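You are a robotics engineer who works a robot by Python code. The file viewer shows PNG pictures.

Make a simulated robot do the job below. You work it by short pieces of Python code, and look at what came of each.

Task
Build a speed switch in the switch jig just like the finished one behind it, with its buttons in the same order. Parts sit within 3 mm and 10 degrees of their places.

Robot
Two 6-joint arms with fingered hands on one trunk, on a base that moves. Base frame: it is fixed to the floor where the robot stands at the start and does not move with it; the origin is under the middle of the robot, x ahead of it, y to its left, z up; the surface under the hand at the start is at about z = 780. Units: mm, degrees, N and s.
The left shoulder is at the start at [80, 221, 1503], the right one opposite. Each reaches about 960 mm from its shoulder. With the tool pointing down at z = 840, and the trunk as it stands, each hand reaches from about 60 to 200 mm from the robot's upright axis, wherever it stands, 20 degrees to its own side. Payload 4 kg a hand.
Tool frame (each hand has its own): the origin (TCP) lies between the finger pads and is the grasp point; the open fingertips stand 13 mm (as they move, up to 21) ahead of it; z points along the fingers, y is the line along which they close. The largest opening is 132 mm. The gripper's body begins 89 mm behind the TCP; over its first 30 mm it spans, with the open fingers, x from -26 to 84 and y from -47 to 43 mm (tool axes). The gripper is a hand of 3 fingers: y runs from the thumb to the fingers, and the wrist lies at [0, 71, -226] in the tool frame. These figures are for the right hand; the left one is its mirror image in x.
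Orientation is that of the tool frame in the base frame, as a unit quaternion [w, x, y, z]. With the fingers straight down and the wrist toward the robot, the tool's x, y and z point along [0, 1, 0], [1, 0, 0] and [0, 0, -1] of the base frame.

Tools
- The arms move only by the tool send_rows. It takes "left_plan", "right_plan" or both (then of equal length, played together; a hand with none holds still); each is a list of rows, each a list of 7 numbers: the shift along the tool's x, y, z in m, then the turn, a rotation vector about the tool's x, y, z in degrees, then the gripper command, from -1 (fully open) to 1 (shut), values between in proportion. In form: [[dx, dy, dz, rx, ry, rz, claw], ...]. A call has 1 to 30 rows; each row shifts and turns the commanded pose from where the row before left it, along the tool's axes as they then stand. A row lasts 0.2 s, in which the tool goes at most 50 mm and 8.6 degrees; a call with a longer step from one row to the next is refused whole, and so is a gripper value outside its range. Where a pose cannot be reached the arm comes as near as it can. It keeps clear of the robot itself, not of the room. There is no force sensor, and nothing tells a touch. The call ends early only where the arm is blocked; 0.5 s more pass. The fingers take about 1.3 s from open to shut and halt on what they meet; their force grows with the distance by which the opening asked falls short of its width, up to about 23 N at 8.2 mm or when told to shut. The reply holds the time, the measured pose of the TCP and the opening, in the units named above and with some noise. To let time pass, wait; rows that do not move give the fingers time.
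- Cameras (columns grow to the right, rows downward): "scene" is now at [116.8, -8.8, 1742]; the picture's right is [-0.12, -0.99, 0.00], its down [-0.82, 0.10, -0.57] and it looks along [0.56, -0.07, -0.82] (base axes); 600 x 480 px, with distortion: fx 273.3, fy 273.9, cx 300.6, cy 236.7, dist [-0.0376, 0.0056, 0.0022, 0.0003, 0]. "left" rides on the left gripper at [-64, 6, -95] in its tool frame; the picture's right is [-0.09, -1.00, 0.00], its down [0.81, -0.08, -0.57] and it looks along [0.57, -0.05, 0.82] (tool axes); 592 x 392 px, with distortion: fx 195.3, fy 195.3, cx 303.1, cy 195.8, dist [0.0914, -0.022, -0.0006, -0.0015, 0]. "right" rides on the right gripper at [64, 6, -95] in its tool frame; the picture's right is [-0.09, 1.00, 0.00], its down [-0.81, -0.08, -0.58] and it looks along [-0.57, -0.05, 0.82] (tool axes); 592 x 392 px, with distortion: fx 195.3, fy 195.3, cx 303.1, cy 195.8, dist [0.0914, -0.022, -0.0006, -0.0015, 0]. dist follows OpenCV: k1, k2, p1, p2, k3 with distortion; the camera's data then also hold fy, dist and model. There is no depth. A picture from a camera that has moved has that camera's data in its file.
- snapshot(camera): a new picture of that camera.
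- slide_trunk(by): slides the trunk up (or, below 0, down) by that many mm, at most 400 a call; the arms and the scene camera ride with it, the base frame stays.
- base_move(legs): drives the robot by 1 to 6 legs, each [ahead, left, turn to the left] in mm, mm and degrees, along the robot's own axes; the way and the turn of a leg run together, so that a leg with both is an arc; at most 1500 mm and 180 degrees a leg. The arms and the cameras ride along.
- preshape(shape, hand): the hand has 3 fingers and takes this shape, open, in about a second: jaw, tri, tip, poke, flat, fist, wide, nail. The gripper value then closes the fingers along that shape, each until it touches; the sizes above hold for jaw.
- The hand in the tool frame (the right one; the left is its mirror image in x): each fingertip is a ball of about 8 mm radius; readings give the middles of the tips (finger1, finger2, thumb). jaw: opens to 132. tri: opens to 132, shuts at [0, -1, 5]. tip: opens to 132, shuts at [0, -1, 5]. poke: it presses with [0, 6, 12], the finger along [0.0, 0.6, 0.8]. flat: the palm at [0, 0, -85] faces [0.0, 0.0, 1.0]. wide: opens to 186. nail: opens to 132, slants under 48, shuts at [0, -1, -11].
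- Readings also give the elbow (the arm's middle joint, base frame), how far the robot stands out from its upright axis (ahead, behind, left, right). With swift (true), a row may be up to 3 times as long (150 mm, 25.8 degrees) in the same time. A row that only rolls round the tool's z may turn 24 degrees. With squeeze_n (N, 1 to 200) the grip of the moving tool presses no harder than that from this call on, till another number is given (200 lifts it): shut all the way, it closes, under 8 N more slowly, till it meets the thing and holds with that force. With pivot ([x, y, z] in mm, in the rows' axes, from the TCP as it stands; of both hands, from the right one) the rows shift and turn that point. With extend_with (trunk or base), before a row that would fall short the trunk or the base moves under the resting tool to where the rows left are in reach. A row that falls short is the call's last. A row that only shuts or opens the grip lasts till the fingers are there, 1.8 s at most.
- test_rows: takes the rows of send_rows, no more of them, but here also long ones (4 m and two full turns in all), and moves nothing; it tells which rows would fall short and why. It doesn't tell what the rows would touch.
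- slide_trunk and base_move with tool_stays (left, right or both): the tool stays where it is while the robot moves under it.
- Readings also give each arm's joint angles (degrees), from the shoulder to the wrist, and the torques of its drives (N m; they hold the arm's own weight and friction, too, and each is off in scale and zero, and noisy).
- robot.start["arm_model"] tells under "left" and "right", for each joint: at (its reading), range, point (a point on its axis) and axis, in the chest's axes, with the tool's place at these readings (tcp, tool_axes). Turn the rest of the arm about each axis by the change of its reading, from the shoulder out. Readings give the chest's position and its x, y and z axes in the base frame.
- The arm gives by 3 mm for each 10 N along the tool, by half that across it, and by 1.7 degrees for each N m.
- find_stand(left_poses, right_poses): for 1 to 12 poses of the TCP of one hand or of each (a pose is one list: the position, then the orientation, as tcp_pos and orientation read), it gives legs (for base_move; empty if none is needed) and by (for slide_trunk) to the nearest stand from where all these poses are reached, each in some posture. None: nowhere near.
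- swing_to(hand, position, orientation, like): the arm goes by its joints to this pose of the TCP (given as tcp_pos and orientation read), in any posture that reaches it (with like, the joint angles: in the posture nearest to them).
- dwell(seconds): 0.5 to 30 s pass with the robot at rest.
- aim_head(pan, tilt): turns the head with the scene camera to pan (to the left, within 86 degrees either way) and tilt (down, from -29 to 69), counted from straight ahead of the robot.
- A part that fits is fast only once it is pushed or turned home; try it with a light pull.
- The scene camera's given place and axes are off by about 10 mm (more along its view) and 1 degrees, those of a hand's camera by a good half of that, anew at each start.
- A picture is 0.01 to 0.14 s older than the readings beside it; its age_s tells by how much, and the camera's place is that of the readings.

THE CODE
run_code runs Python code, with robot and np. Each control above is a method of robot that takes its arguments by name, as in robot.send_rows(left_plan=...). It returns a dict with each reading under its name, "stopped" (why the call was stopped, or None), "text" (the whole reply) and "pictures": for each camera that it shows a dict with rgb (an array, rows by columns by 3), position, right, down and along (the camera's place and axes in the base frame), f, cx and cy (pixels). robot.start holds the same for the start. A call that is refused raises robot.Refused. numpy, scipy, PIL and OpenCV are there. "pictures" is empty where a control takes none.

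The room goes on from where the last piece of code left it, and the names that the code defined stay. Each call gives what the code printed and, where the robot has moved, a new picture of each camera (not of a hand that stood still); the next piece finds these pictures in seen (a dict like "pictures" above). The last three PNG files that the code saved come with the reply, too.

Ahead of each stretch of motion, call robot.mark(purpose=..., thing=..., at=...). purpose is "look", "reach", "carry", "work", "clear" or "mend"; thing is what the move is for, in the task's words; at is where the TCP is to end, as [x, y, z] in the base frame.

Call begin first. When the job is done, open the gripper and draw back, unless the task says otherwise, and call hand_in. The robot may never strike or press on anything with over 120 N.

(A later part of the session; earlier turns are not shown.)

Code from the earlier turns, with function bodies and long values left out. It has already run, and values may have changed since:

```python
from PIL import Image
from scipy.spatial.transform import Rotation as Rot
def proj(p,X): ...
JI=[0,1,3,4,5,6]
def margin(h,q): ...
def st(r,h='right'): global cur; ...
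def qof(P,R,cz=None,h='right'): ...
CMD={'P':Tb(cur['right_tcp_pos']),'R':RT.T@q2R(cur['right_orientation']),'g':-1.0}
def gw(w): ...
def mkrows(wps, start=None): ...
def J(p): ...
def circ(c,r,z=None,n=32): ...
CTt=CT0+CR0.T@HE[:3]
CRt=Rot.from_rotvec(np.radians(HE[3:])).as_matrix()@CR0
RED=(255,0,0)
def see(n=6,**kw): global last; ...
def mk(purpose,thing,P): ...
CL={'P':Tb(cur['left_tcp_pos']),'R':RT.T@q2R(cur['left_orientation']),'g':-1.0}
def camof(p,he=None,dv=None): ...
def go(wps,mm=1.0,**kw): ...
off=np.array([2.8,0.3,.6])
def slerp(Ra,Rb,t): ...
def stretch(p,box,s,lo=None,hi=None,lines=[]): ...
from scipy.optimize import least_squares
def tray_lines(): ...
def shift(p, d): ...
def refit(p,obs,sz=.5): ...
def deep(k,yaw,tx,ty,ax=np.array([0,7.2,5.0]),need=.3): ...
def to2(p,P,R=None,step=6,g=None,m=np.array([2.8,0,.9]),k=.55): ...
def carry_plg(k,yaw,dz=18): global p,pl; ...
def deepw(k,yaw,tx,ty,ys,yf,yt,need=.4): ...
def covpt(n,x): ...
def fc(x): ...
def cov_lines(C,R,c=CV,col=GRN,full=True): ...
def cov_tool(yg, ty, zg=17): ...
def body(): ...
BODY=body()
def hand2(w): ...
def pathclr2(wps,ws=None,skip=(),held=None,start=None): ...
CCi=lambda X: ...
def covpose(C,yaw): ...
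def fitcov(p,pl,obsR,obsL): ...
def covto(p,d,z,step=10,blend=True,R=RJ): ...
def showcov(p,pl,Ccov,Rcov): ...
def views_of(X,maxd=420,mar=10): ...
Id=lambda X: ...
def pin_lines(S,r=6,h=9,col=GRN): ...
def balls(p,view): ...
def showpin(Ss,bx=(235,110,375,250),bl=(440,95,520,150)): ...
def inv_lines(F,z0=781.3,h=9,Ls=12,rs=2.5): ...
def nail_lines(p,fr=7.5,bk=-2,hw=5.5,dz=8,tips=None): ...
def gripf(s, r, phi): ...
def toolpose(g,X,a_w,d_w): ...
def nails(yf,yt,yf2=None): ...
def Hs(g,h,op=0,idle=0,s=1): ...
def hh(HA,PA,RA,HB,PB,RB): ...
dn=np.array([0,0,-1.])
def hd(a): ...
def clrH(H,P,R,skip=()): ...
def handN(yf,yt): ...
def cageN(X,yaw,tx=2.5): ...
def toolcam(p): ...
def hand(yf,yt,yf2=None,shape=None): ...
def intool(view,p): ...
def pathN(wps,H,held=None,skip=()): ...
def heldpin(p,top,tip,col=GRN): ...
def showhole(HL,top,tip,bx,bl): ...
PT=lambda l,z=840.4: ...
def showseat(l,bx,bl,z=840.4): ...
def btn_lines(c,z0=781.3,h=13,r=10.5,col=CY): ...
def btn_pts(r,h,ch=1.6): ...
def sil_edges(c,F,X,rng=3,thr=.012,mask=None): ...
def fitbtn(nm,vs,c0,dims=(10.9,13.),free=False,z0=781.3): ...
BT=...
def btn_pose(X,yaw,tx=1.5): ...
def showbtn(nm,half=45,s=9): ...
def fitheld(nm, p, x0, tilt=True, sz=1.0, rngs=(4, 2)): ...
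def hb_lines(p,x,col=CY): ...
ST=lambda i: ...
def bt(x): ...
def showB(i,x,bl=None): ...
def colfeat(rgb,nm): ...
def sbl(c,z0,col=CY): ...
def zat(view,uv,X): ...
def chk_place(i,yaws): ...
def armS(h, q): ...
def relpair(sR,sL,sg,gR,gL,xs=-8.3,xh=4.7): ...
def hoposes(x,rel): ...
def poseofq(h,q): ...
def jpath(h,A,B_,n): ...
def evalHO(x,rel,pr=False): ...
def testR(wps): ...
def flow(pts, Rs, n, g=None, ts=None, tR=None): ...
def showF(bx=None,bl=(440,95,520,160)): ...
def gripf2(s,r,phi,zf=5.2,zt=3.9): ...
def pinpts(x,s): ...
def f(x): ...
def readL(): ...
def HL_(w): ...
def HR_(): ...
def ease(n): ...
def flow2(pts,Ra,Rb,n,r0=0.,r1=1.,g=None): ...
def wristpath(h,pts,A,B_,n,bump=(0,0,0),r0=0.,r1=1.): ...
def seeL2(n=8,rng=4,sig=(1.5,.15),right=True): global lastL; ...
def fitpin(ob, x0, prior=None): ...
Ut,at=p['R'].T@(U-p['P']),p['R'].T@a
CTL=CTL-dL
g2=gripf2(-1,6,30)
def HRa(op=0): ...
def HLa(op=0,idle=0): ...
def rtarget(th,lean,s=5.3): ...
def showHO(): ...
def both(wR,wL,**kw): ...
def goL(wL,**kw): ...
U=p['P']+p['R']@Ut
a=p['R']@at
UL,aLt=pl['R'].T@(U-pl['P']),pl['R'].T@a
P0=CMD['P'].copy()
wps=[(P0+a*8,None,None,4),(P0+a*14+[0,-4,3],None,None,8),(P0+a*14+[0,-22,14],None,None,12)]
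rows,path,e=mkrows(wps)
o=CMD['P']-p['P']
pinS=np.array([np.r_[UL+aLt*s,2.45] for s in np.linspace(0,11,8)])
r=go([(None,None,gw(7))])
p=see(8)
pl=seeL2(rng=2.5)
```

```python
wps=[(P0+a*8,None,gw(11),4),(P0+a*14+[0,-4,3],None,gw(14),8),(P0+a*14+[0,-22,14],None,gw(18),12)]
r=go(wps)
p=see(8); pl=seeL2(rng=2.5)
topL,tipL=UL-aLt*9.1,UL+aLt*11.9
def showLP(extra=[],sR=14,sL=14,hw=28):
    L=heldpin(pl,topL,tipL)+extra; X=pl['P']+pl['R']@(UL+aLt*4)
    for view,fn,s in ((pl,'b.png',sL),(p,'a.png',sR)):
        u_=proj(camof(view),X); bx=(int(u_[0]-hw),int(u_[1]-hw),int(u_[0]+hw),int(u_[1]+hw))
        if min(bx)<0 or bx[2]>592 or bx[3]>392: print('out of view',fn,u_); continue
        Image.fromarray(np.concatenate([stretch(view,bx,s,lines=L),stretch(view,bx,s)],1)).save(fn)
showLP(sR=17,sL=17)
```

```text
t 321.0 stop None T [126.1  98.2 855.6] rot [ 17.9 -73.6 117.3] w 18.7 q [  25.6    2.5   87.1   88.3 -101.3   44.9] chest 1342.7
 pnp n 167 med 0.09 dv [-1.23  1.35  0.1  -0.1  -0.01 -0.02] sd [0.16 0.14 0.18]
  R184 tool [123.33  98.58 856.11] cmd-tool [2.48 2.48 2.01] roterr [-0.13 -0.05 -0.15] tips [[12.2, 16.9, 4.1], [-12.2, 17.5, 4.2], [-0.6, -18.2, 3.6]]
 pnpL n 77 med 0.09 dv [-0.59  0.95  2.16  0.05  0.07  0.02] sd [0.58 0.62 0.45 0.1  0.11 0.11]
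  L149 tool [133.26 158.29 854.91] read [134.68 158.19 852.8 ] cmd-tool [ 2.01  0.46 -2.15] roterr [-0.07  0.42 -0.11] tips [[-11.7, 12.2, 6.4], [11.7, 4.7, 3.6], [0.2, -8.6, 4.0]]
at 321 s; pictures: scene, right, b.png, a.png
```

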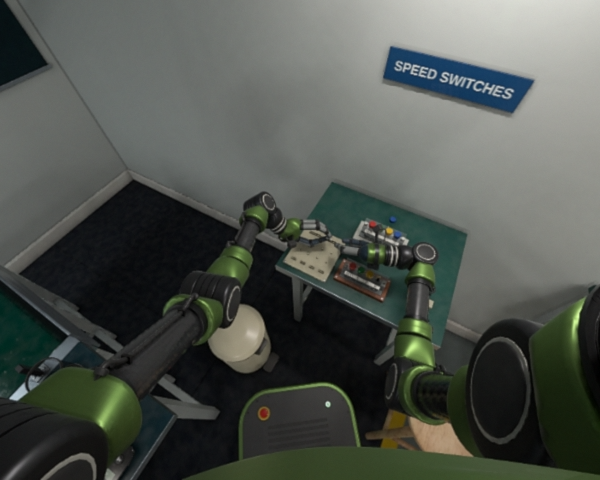

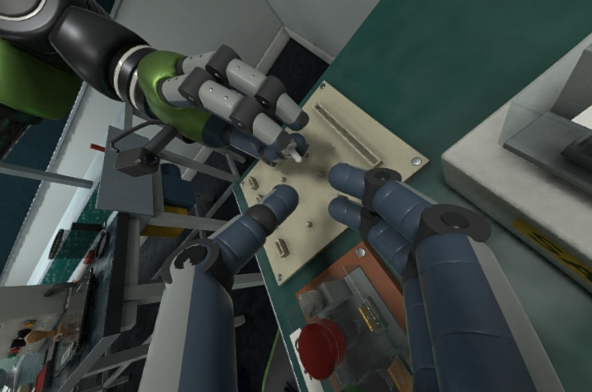

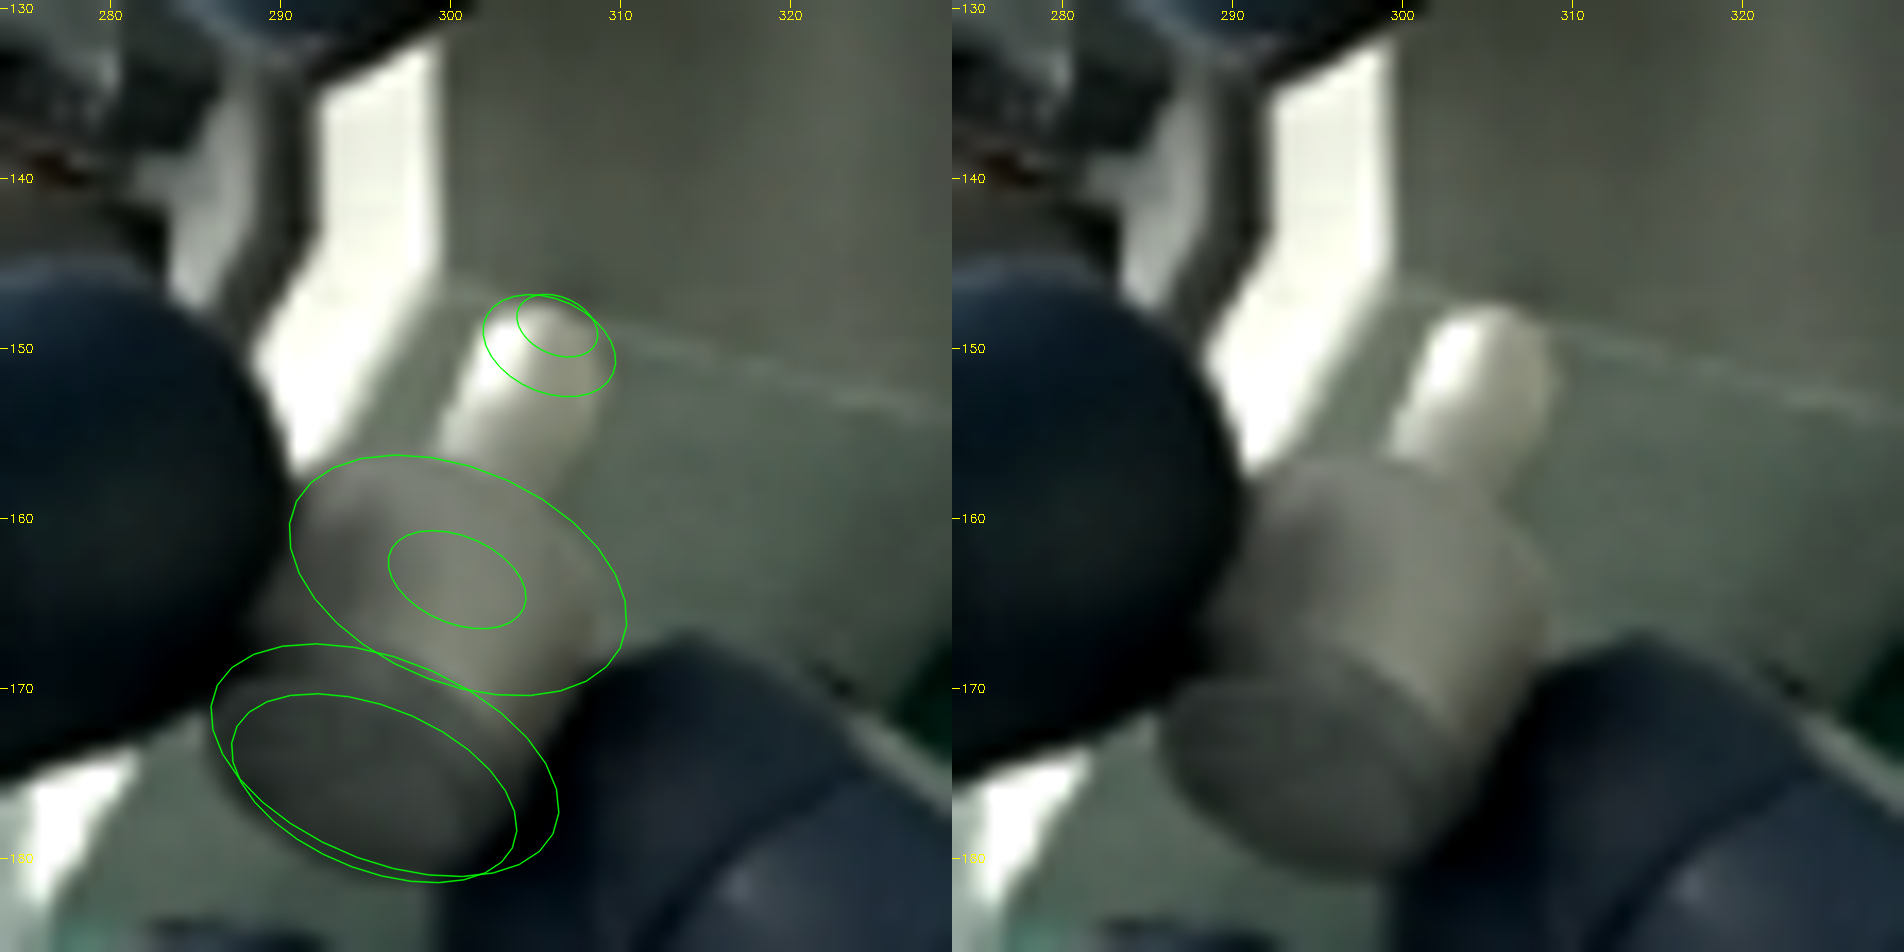

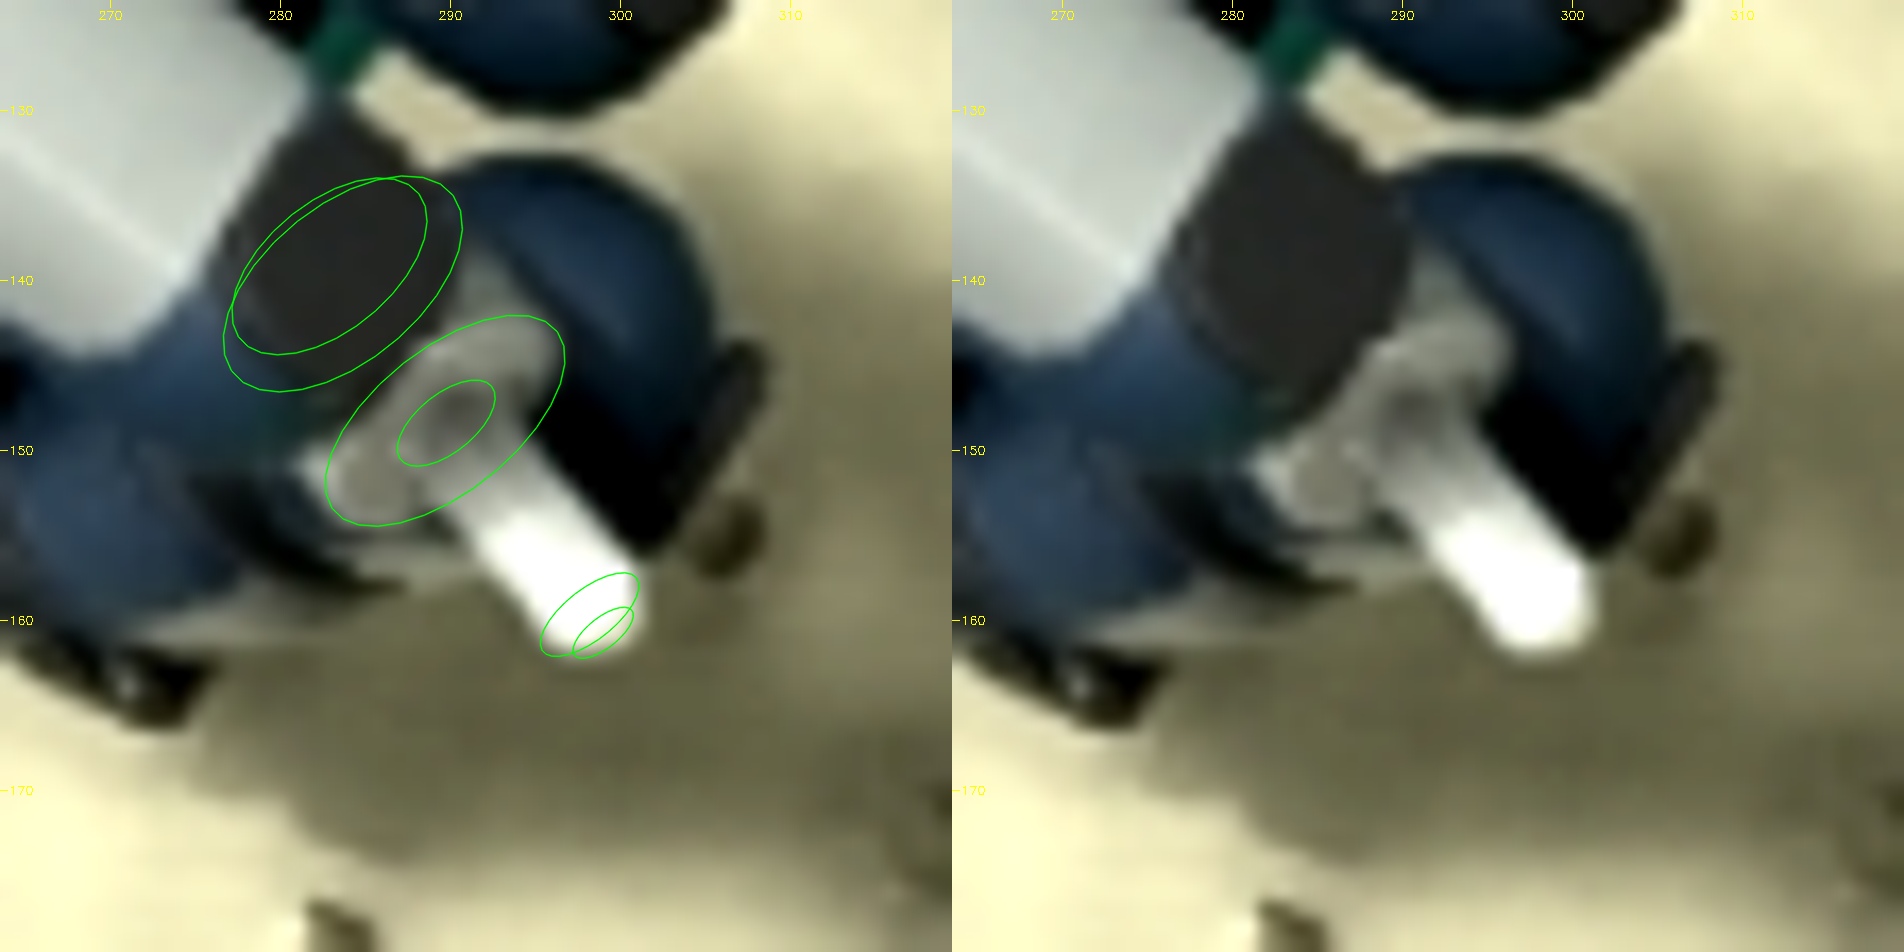

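```python
cR_,cL_=camof(p),camof(pl)
U,a=fitpin([(cR_,0,(289.5,148.2),.4),(cR_,10.9,(298.1,159.5),.4),(cL_,-9.1,(294.6,175.7),.4),(cL_,0,(299.4,163.6),.5),(cL_,10.9,(305.3,150.4),.4)],(pl['P']+pl['R']@UL,pl['R']@aLt))
UL,aLt=pl['R'].T@(U-pl['P']),pl['R'].T@a; topL,tipL=UL-aLt*9.1,UL+aLt*11.9; print(UL,aLt)
HOLE=J((-.35,-62.9,831.3)); print('hole',HOLE)
axL=g2[1]-aLt*(g2[1]@aLt); axL/=np.linalg.norm(axL)
def insL(h,z): return toolpose((tipL,axL,aLt),HOLE+[0,0,z],hd(h),dn)
HLh=np.r_[hand(4.7,-9.5,12,shape='jaw'),nails(4.7,-9.5,12),BODY*[-1,1,1,1]]
for h in range(150,300,15):
    P,R=insL(h,-4.5); q=qof(P,R,h='left')
    print(h,P.round(0),'cam',(P+R@CTL).round(0),'wrist',(P+R@[0,71,-226]).round(0),None if q is None else q[JI].round(0),round(margin('left',q)),clrH(HLh,P,R),clrH(HLh,P,R,('jcover','post-1','jb2') ),clrH(HLa(3,0),P,R,('jcover','post-1')))
print(BT['blue'])
```

```text
res [-0.2 -0.3  0.2 -0.6 -0.2  0.1  0.6 -0.   0.2 -0.6] sd [0.21 0.18 0.14 0.02 0.02]
[-8.89 -0.63  9.2 ] [-0.41 -0.26  0.87]
hole [ 75.65 -64.86 831.3 ]
150 [ 78. -69. 851.] cam [106.  21. 908.] wrist [  78.   29. 1066.] [ -48.   37.   59.   18.  -68. -166.] 6 (1.7, 'jcover') (6.8, 'jps3') (8.8, 'jps3')
165 [ 79. -69. 851.] cam [ 83.  26. 908.] wrist [  54.   26. 1066.] [ -49.   32.   67.   10.  -68. -149.] 23 (1.6, 'jcover') (10.0, 'jps3') (12.4, 'jps3')
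180 [ 80. -68. 851.] cam [ 59.  24. 908.] wrist [  31.   17. 1066.] [ -51.   29.   73.    0.  -68. -131.] 41 (1.6, 'jcover') (12.1, 'jps3') (14.4, 'jps3')
195 [ 80. -67. 851.] cam [ 36.  17. 908.] wrist [  11.    3. 1066.] [ -53.   26.   77.  -10.  -71. -113.] 44 (1.6, 'jcover') (8.2, 'jps3') (10.0, 'jps3')
210 [ 80. -65. 851.] cam [ 17.   4. 908.] wrist [  -4.  -16. 1066.] [-55.  25.  79. -18. -76. -97.] 39 (1.6, 'jcover') (3.9, 'jps3') (5.0, 'jps3')
225 [ 80. -64. 851.] cam [  1. -14. 908.] wrist [ -14.  -38. 1066.] [-58.  25.  79. -26. -83. -80.] 32 (-0.3, 'jps3') (-0.3, 'jps3') (-1.3, 'jb2')
240 [ 80. -63. 851.] cam [-10. -35. 908.] wrist [ -18.  -63. 1066.] [-60.  26.  78. -31. -90. -65.] 25 (-3.4, 'jps3') (-3.4, 'jps3') (-5.4, 'jps3')
255 [ 79. -62. 851.] cam [-15. -58. 908.] wrist [ -15.  -87. 1066.] [-62.  28.  74. -33. -98. -50.] 17 (-4.9, 'jps3') (-4.9, 'jps3') (-8.7, 'jps3')
270 [ 79. -61. 851.] cam [-13. -82. 908.] wrist [  -7. -110. 1066.] [ -64.   31.   69.  -33. -106.  -35.] 9 (-5.0, 'jps3') (-5.0, 'jps3') (-9.0, 'jps3')
285 [ 77. -60. 851.] cam [  -6. -104.  908.] wrist [   8. -130. 1066.] [ -65.   35.   62.  -31. -112.  -20.] 3 (-3.3, 'jps3') (-3.3, 'jps3') (-5.0, 'jps3')
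[360.8 -15.7]
at 321 s; pictures: none, as the robot has not moved
```

```python
Pb,Rb=btn_pose(np.r_[BT['blue'],791.2],155); print(Pb,Rb,Rb@CTt,qof(Pb,Rb)[JI].round(0),qof(CMD['P'],CMD['R'])[JI].round(0))
Pi,Ri=insL(190,2)
def seg_clear(c,X,Hs_):
    t=np.linspace(.02,.97,60); S=c+(X-c)*t[:,None]
    return min((np.linalg.norm(S[:,None]-(P+H[:,:3]@R.T)[None],axis=2)-H[:,3][None]).min() for H,P,R in Hs_)
HRo=lambda w: np.r_[hand(7.9+w/2,-8.9-w/2),nails(7.9+w/2,-8.9-w/2),BODY]
def evalView(P,R,w=30):
    c=P+R@CTt; d=CRt@R.T@(HOLE-c); uv=np.array([303+195*d[0]/d[2],196+195*d[1]/d[2]])
    return dict(uv=uv.round(0),dist=round(np.linalg.norm(HOLE-c)),el=round(np.degrees(np.arcsin((c-HOLE)[2]/np.linalg.norm(HOLE-c)))),own=round(seg_clear(c,HOLE+[0,0,2],[(HRo(w),P,R)]),1),left=round(seg_clear(c,HOLE+[0,0,2],[(HLh,Pi,Ri)]),1),pair=round(hh(HRo(w),P,R,HLh,Pi,Ri)),clr=clrH(HRo(w),P,R),m=round(margin('right',qof(P,R))))
for s in (.0,.3,.6,1.):
    R=slerp(CMD['R'],Rb,s)
    for P in ([130,-130,850],[150,-150,840],[110,-150,830],[170,-140,850]):
        print(s,P,evalView(np.array(P,float),R))
```

```text
[362.92 -16.69 795.54] [[-0.42 -0.91 -0.02]
 [-0.91  0.42  0.01]
 [ 0.    0.03 -1.  ]] [-28.11 -63.8   91.17] [  15.   36.   54.  -30.  -64. -128.] [  25.    4.   86.   88. -101.   45.]
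0.0 [130, -130, 850] {'uv': array([252., 194.]), 'dist': 189, 'el': 36, 'own': np.float64(-0.5), 'left': np.float64(4.0), 'pair': 29, 'clr': (36.3, 'holder'), 'm': -17}
0.0 [150, -150, 840] {'uv': array([226., 192.]), 'dist': 207, 'el': 29, 'own': np.float64(-0.3), 'left': np.float64(7.3), 'pair': 58, 'clr': (26.6, 'table'), 'm': -18}
0.0 [110, -150, 830] {'uv': array([241., 158.]), 'dist': 184, 'el': 29, 'own': np.float64(-0.5), 'left': np.float64(4.9), 'pair': 40, 'clr': (6.2, 'holder'), 'm': -21}
0.0 [170, -140, 850] {'uv': array([226., 214.]), 'dist': 216, 'el': 31, 'own': np.float64(-0.3), 'left': np.float64(6.3), 'pair': 64, 'clr': (36.6, 'table'), 'm': -17}
0.3 [130, -130, 850] {'uv': array([281., 249.]), 'dist': 190, 'el': 31, 'own': np.float64(-0.7), 'left': np.float64(4.1), 'pair': 39, 'clr': (19.8, 'holder'), 'm': 21}
0.3 [150, -150, 840] {'uv': array([263., 266.]), 'dist': 210, 'el': 25, 'own': np.float64(-0.6), 'left': np.float64(7.6), 'pair': 63, 'clr': (20.9, 'holder'), 'm': 19}
0.3 [110, -150, 830] {'uv': array([249., 230.]), 'dist': 190, 'el': 25, 'own': np.float64(-4.7), 'left': np.float64(7.3), 'pair': 38, 'clr': (-0.6, 'holder'), 'm': 16}
0.3 [170, -140, 850] {'uv': array([279., 284.]), 'dist': 216, 'el': 27, 'own': np.float64(-0.6), 'left': np.float64(8.0), 'pair': 76, 'clr': (36.3, 'table'), 'm': 22}
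0.6 [130, -130, 850] {'uv': array([342., 269.]), 'dist': 185, 'el': 32, 'own': np.float64(-0.9), 'left': np.float64(4.2), 'pair': 43, 'clr': (30.9, 'holder'), 'm': 24}
0.6 [150, -150, 840] {'uv': array([344., 299.]), 'dist': 202, 'el': 25, 'own': np.float64(-0.8), 'left': np.float64(7.0), 'pair': 71, 'clr': (22.4, 'holder'), 'm': 28}
0.6 [110, -150, 830] {'uv': array([304., 278.]), 'dist': 188, 'el': 24, 'own': np.float64(-0.9), 'left': np.float64(7.8), 'pair': 57, 'clr': (8.5, 'holder'), 'm': 25}
0.6 [170, -140, 850] {'uv': array([372., 302.]), 'dist': 207, 'el': 28, 'own': np.float64(-0.8), 'left': np.float64(6.2), 'pair': 67, 'clr': (37.5, 'holder'), 'm': 29}
1.0 [130, -130, 850] {'uv': array([416., 215.]), 'dist': 171, 'el': 40, 'own': np.float64(-6.1), 'left': np.float64(1.6), 'pair': 11, 'clr': (32.5, 'jcover'), 'm': 28}
1.0 [150, -150, 840] {'uv': array([456., 230.]), 'dist': 185, 'el': 33, 'own': np.float64(-8.2), 'left': np.float64(3.9), 'pair': 35, 'clr': (31.5, 'holder'), 'm': 26}
1.0 [110, -150, 830] {'uv': array([407., 259.]), 'dist': 174, 'el': 31, 'own': np.float64(-4.8), 'left': np.float64(6.5), 'pair': 19, 'clr': (19.0, 'holder'), 'm': 27}
1.0 [170, -140, 850] {'uv': array([475., 202.]), 'dist': 189, 'el': 36, 'own': np.float64(-0.7), 'left': np.float64(1.9), 'pair': 46, 'clr': (38.2, 'ped'), 'm': 26}
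at 321 s; pictures: none, as the robot has not moved
```

```python
def seg_clear(c,X,Hs_):
    t=np.linspace(.17,.97,60); S=c+(X-c)*t[:,None]
    return min((np.linalg.norm(S[:,None]-(P+H[:,:3]@R.T)[None],axis=2)-H[:,3][None]).min() for H,P,R in Hs_)
for s in (.35,.45,.55,.65):
    R=slerp(CMD['R'],Rb,s)
    for P in ([125,-125,850],[135,-140,845],[120,-140,845]):
        print(s,P,evalView(np.array(P,float),R))
```

```text
0.35 [125, -125, 850] {'uv': array([292., 251.]), 'dist': 184, 'el': 32, 'own': np.float64(15.2), 'left': np.float64(3.5), 'pair': 36, 'clr': (20.8, 'holder'), 'm': 29}
0.35 [135, -140, 845] {'uv': array([280., 261.]), 'dist': 197, 'el': 28, 'own': np.float64(15.7), 'left': np.float64(5.7), 'pair': 50, 'clr': (16.2, 'holder'), 'm': 27}
0.35 [120, -140, 845] {'uv': array([277., 246.]), 'dist': 192, 'el': 29, 'own': np.float64(12.0), 'left': np.float64(5.1), 'pair': 40, 'clr': (15.8, 'holder'), 'm': 26}
0.45 [125, -125, 850] {'uv': array([310., 260.]), 'dist': 183, 'el': 32, 'own': np.float64(13.8), 'left': np.float64(3.7), 'pair': 43, 'clr': (25.0, 'holder'), 'm': 31}
0.45 [135, -140, 845] {'uv': array([301., 273.]), 'dist': 196, 'el': 28, 'own': np.float64(13.7), 'left': np.float64(5.7), 'pair': 58, 'clr': (19.8, 'holder'), 'm': 34}
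0.45 [120, -140, 845] {'uv': array([294., 259.]), 'dist': 191, 'el': 29, 'own': np.float64(14.9), 'left': np.float64(5.5), 'pair': 46, 'clr': (19.8, 'holder'), 'm': 32}
0.55 [125, -125, 850] {'uv': array([330., 264.]), 'dist': 181, 'el': 32, 'own': np.float64(13.1), 'left': np.float64(3.8), 'pair': 40, 'clr': (29.8, 'holder'), 'm': 25}
0.55 [135, -140, 845] {'uv': array([326., 280.]), 'dist': 193, 'el': 28, 'own': np.float64(12.6), 'left': np.float64(5.6), 'pair': 58, 'clr': (23.9, 'holder'), 'm': 28}
0.55 [120, -140, 845] {'uv': array([314., 267.]), 'dist': 189, 'el': 29, 'own': np.float64(13.6), 'left': np.float64(5.5), 'pair': 53, 'clr': (23.9, 'holder'), 'm': 26}
0.65 [125, -125, 850] {'uv': array([351., 262.]), 'dist': 178, 'el': 33, 'own': np.float64(13.1), 'left': np.float64(3.7), 'pair': 33, 'clr': (31.0, 'holder'), 'm': 21}
0.65 [135, -140, 845] {'uv': array([351., 280.]), 'dist': 190, 'el': 29, 'own': np.float64(12.4), 'left': np.float64(5.4), 'pair': 51, 'clr': (27.4, 'holder'), 'm': 23}
0.65 [120, -140, 845] {'uv': array([337., 270.]), 'dist': 187, 'el': 30, 'own': np.float64(12.9), 'left': np.float64(5.3), 'pair': 47, 'clr': (24.2, 'holder'), 'm': 22}
at 321 s; pictures: none, as the robot has not moved
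```

```python
Rw_=slerp(CMD['R'],Rb,.55); Pw_=np.array([130,-135,850.])
Pi,Ri=insL(190,9); offL=CL['P']-pl['P']; RiC=(CL['R']@pl['R'].T)@Ri
print(np.degrees(Rot.from_matrix(CL['R'].T@Ri).magnitude()),np.degrees(Rot.from_matrix(CMD['R'].T@Rw_).magnitude()),offL)
n=20
wR=flow2([CMD['P'],[127,40,880],[130,-60,885],Pw_+off],CMD['R'],Rw_,n,0,.9,g=lambda t: gw(18+12*min(1,2*t)))
wL=flow2([CL['P'],[120,120,880],[92,10,893],[82,-55,880],Pi+offL*.6],CL['R'],RiC,n,0,.9)
rR,pR,eR=mkrows(wR); rL,pL,eL=mkrows(wL,CL); print(len(rR),len(rL))
HLp=np.r_[HLh,pinS]
print('R',' '.join('%d:%s'%clrH(HRo(30),P-off,R) for P,R in pR)); print([round(margin('right',qof(P,R))) for P,R in pR])
print('L',' '.join('%d:%s'%clrH(HLp,P-offL,R) for P,R in pL)); print([round(margin('left',qof(P,R,h='left'))) for P,R in pL])
print('pair',[round(hh(HRo(30),P-off,R,HLp,P2-offL,R2)) for (P,R),(P2,R2) in zip(pR,pL)])
print(robot.test_rows(left_plan=rL,right_plan=rR)['text'][:300])
```

```text
99.08354613331194 88.94577871422169 [ 2.01  0.46 -2.15]
20 20
R 23:jcover 20:jcover 20:jcover 21:jcover 22:jcover 21:jcover 20:jcover 19:jcover 19:jcover 19:jcover 20:jcover 22:jcover 24:jcover 24:jcover 25:jcover 30:jcover 36:jcover 40:holder 34:holder 29:holder
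[16, 18, 20, 23, 26, 29, 32, 36, 36, 33, 31, 29, 27, 25, 24, 24, 23, 24, 25, 26]
L 27:tpegb2 33:tpegb2 41:tpegb2 49:tpegb1 49:jcover 43:pinL 37:jb0 28:jb0 22:jb0 21:jb0 21:jb1 21:jb1 20:jb2 17:jb2 15:jb2 17:jb2 14:jps3 12:jps3 12:jps3 8:jcover
[30, 28, 27, 27, 26, 26, 26, 27, 27, 28, 29, 31, 32, 34, 36, 38, 40, 41, 42, 43]
pair [20, 16, 14, 14, 16, 18, 22, 22, 22, 25, 28, 32, 37, 41, 45, 49, 49, 52, 53, 53]
every row is in reach
left fingertips at the last pose, as now bent (base frame): [[665.0, -55.0, 855.0], [678.0, -74.0, 865.0], [688.0, -62.0, 857.0]]
right fingertips at the last pose, as now bent (base frame): [[695.0, -159.0, 836.0], [689.0, -136.0, 835.0], [719.0, -139.0, 856.0]]
at 321 s; pictures: scene
```

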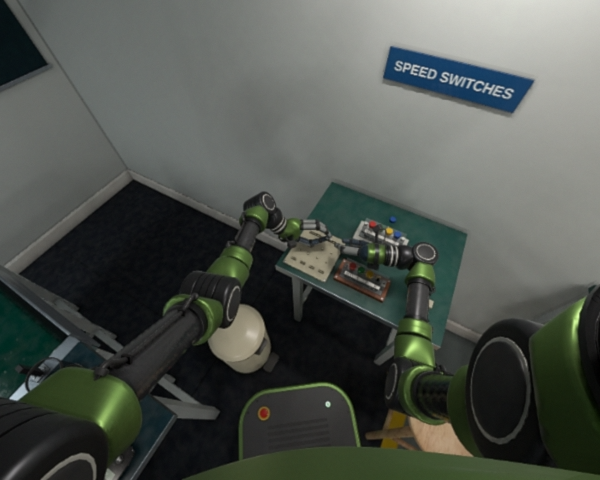

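```python
wL2=[(None,None,None)]*3+wL
rL,pL,eL=mkrows(wL2,CL); pR2=pR+[pR[-1]]*3
print('pair',[round(hh(HRo(30),P-off,R,HLp,P2-offL,R2)) for (P,R),(P2,R2) in zip(pR2,pL)])
mk('carry','screw (cover pin)',Pi)
r=both(wR,wL2)
p=see(8); pl=seeL2(rng=3.5)
HC=[(circ(HOLE,3),RED),(circ(HOLE-[0,0,2],2.9),RED)]
def repL():
    tp=pl['P']+pl['R']@tipL; a=pl['R']@aLt; print('tip-hole',tp-HOLE,'axis',a,'tilt',np.degrees(np.arccos(-a[2])))
repL(); showLP(HC,sR=15,sL=15,hw=32)
```

```text
pair [26, 32, 39, 42, 45, 48, 52, 57, 62, 67, 70, 71, 71, 71, 71, 71, 71, 69, 67, 65, 61, 60, 53]
t 326.3 stop None T [ 133.2 -135.9  847.7] rot [  9.  -34.1  38. ] w 30.1 q [ 48.2 -22.3 121.   64.6 -55.8 109.3] chest 1341.9
t 326.3 stop None T [ 79.  -68.8 863.4] rot [-28.8   7.6  34.1] w 1.4 q [ -52.4   26.8   78.5   -6.9  -72.6 -119. ] chest 1341.9
 pnp n 181 med 0.26 dv [-0.16  1.48  0.64 -0.01  0.03  0.08] sd [0.27 0.25 0.24]
  R185 tool [ 130.28 -135.61  849.26] cmd-tool [2.52 0.91 1.34] roterr [0.02 0.15 0.09] tips [[12.2, 22.5, 6.2], [-12.4, 23.1, 5.1], [0.3, -24.0, 3.4]]
 pnpL n 40 med 0.13 dv [-1.07  1.98  2.03  0.03 -0.05  0.03] sd [0.29 0.49 0.3  0.13 0.13 0.11]
  L150 tool [ 78.82 -65.32 863.75] read [ 79.   -68.84 863.4 ] cmd-tool [ 2.37 -1.41 -0.98] roterr [ 0.11  0.46 -0.05] tips [[-11.7, 12.2, 6.4], [11.7, 4.7, 3.6], [0.2, -8.6, 4.0]]
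tip-hole [-1.18  1.75  8.7 ] axis [-0.  0. -1.] tilt 0.18081825854126365
at 326 s; pictures: scene, right, left, b.png, a.png
```

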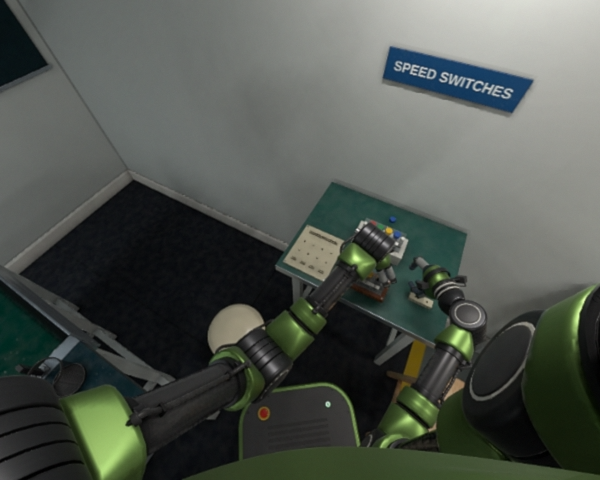

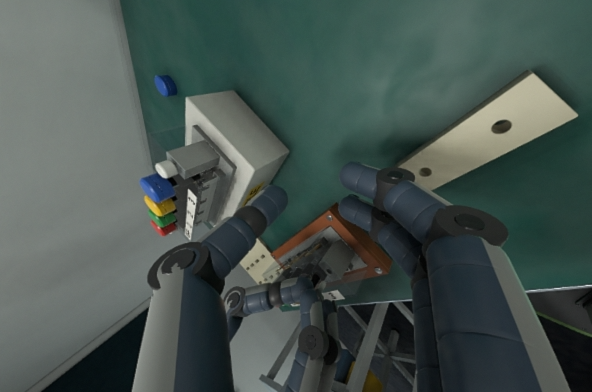

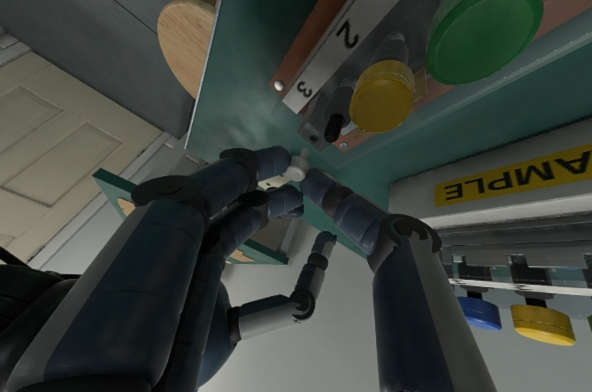

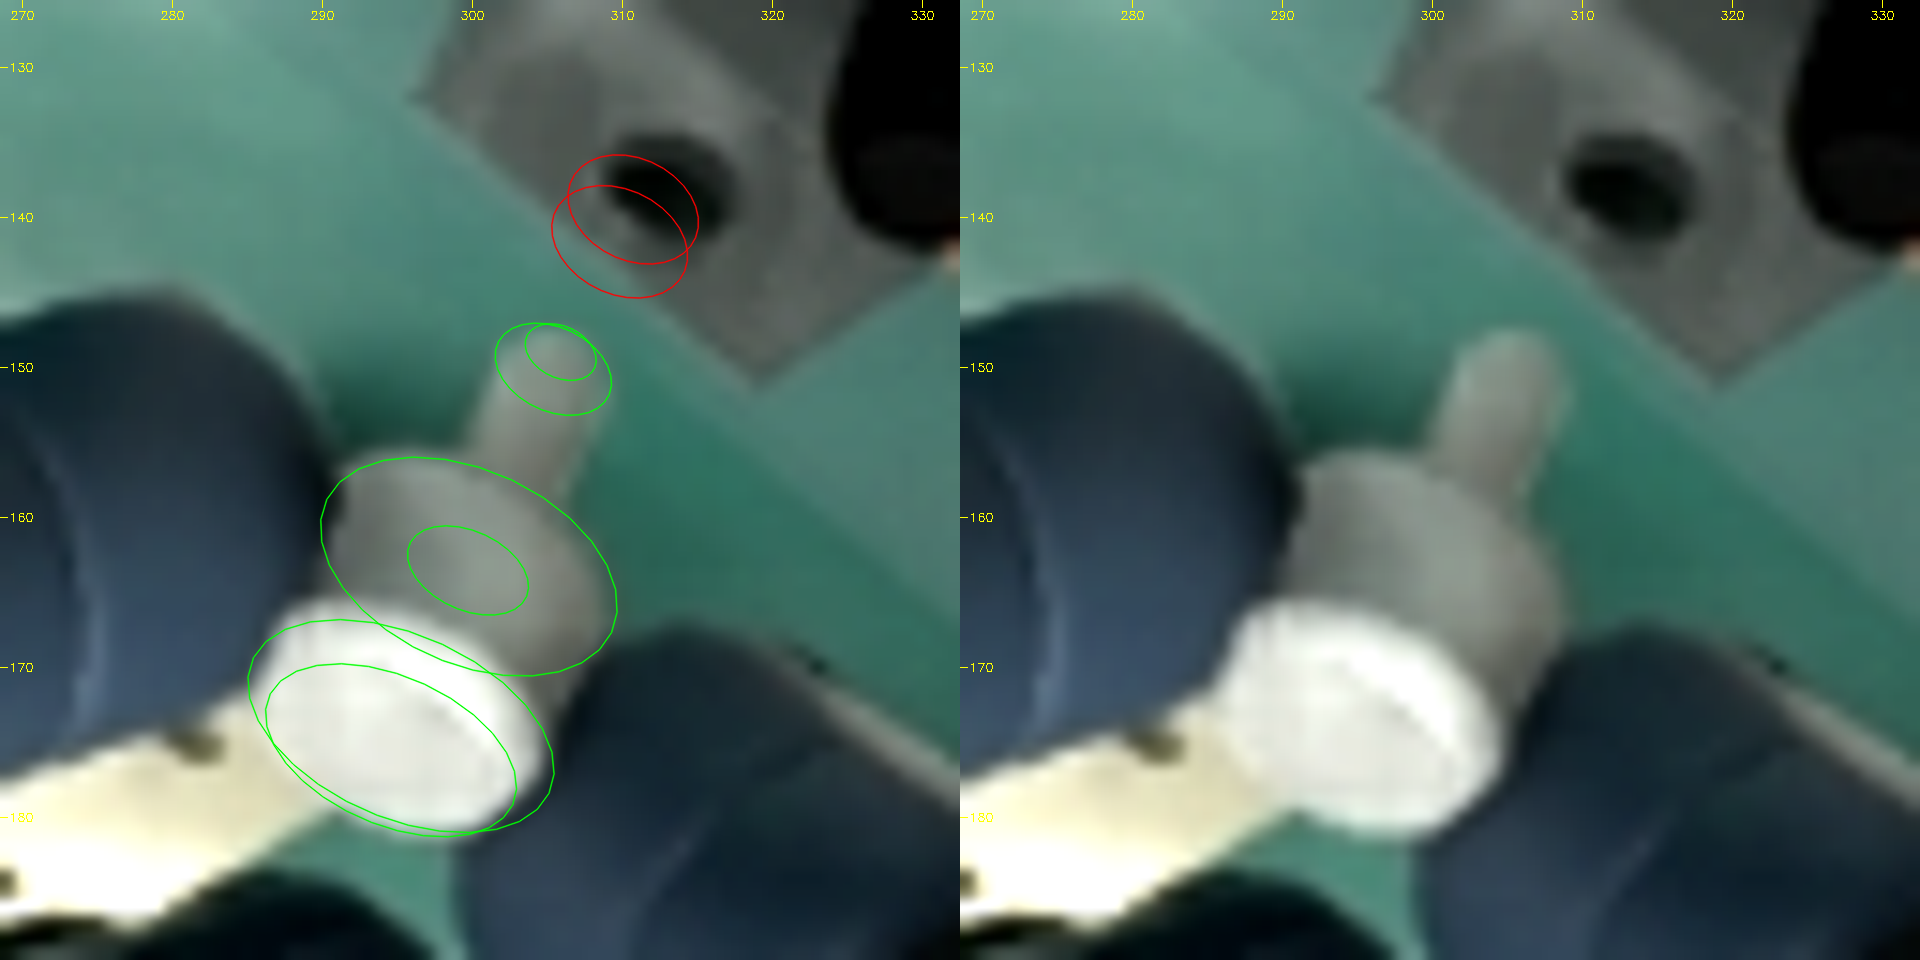

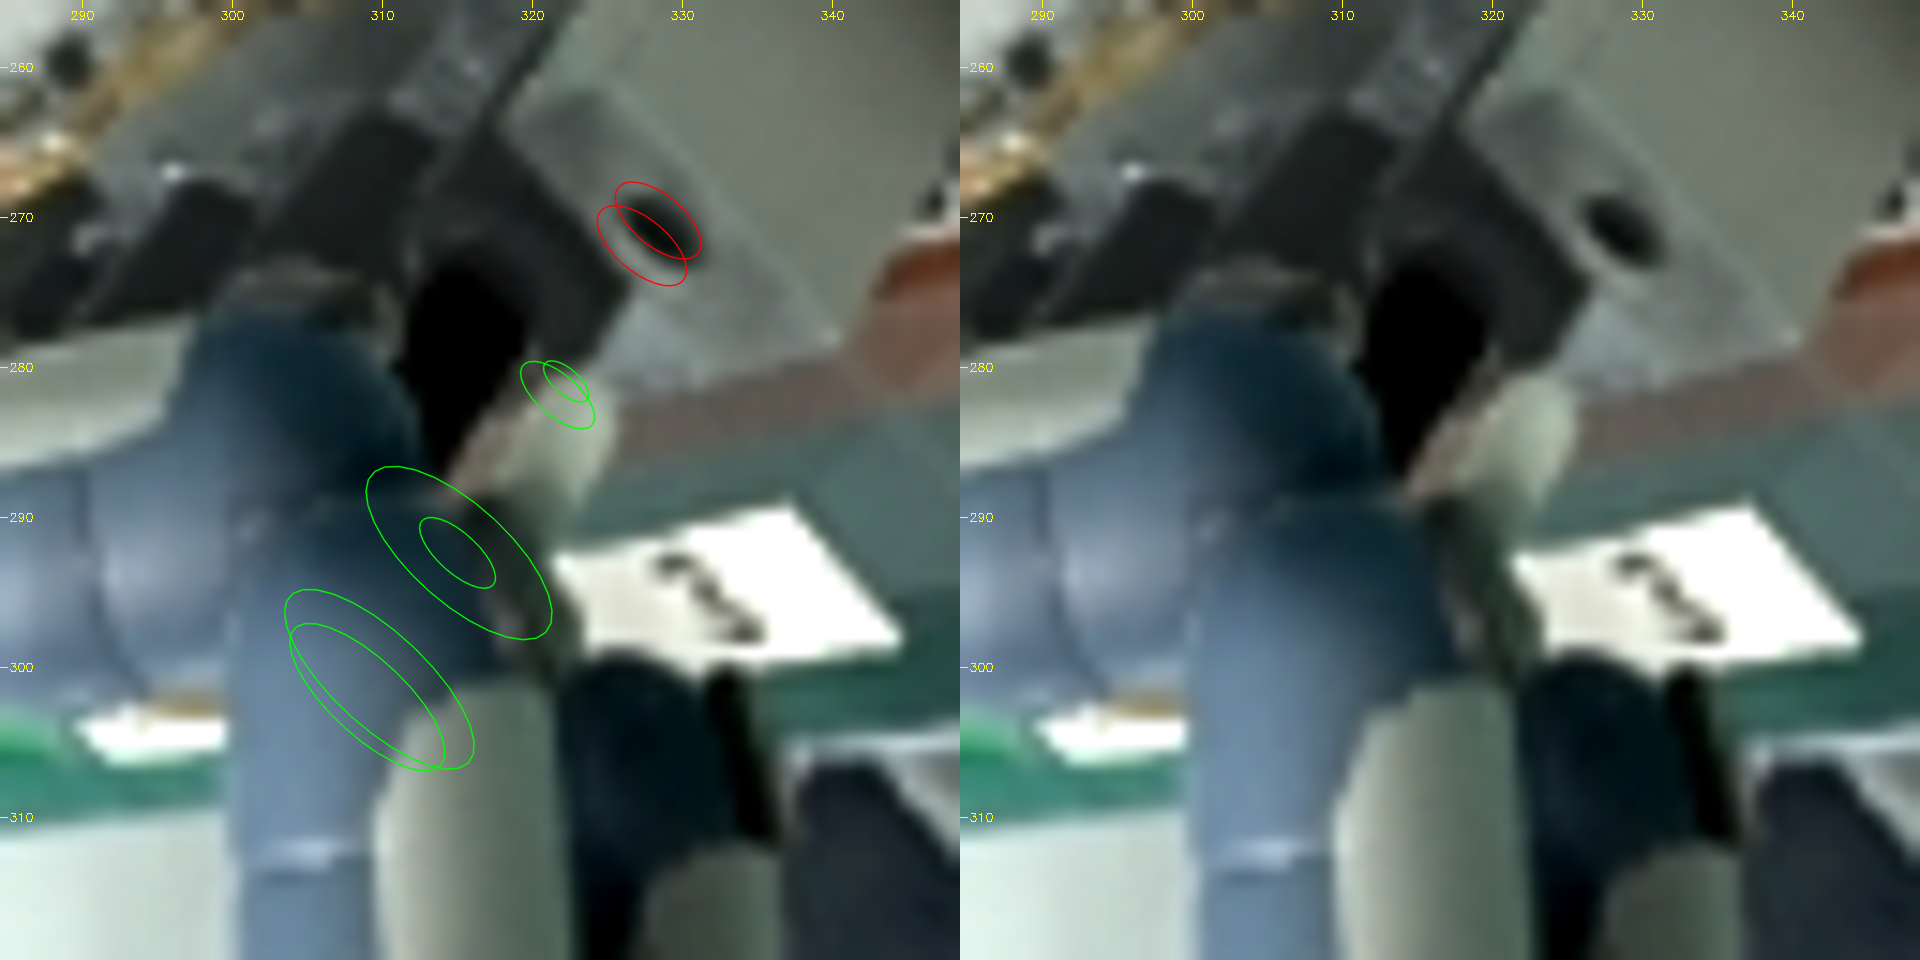

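```python
def reltip(hL,hR,tR,zb=830.7,sH=.35):
    cR_,cL_=camof(p),camof(pl); X0=pl['P']+pl['R']@(UL+aLt*10.9); H0=np.r_[HOLE[:2],zb]
    def f(x):
        d,h=x[:3],H0+x[3:6]; r=[(proj(cL_,h-d)-np.array(hL))/.3,(proj(cR_,X0+d)-np.array(tR))/.35,d/2,x[3:6]/sH]
        if hR is not None: r.append((proj(cR_,h)-np.array(hR))/.3)
        return np.concatenate(r)
    s=least_squares(f,np.zeros(6)); x=s.x; tp=pl['P']+pl['R']@tipL+x[:3]; e=tp-(HOLE+x[3:6])
    print('shift',x[:3],'hole',x[3:],'res',f(x).round(1),'tip-hole',e); return x,e
x,e=reltip((313.1,138.0),(328.5,270.9),(323.1,283.2))
pl['dv'][:3]+=x[:3]; pl['P']=pl['P']+x[:3]; showLP(HC,sR=15,sL=15,hw=32)
```

```text
shift [-0.64 -2.32  1.18] hole [-0.25 -0.31 -0.49] res [ 0.3  0.2 -0.5 -0.3 -0.3 -1.2  0.6 -0.7 -0.9 -1.4 -0.9  0.7] tip-hole [-1.57 -0.26 10.37]
at 326 s; pictures: b.png, a.png
```

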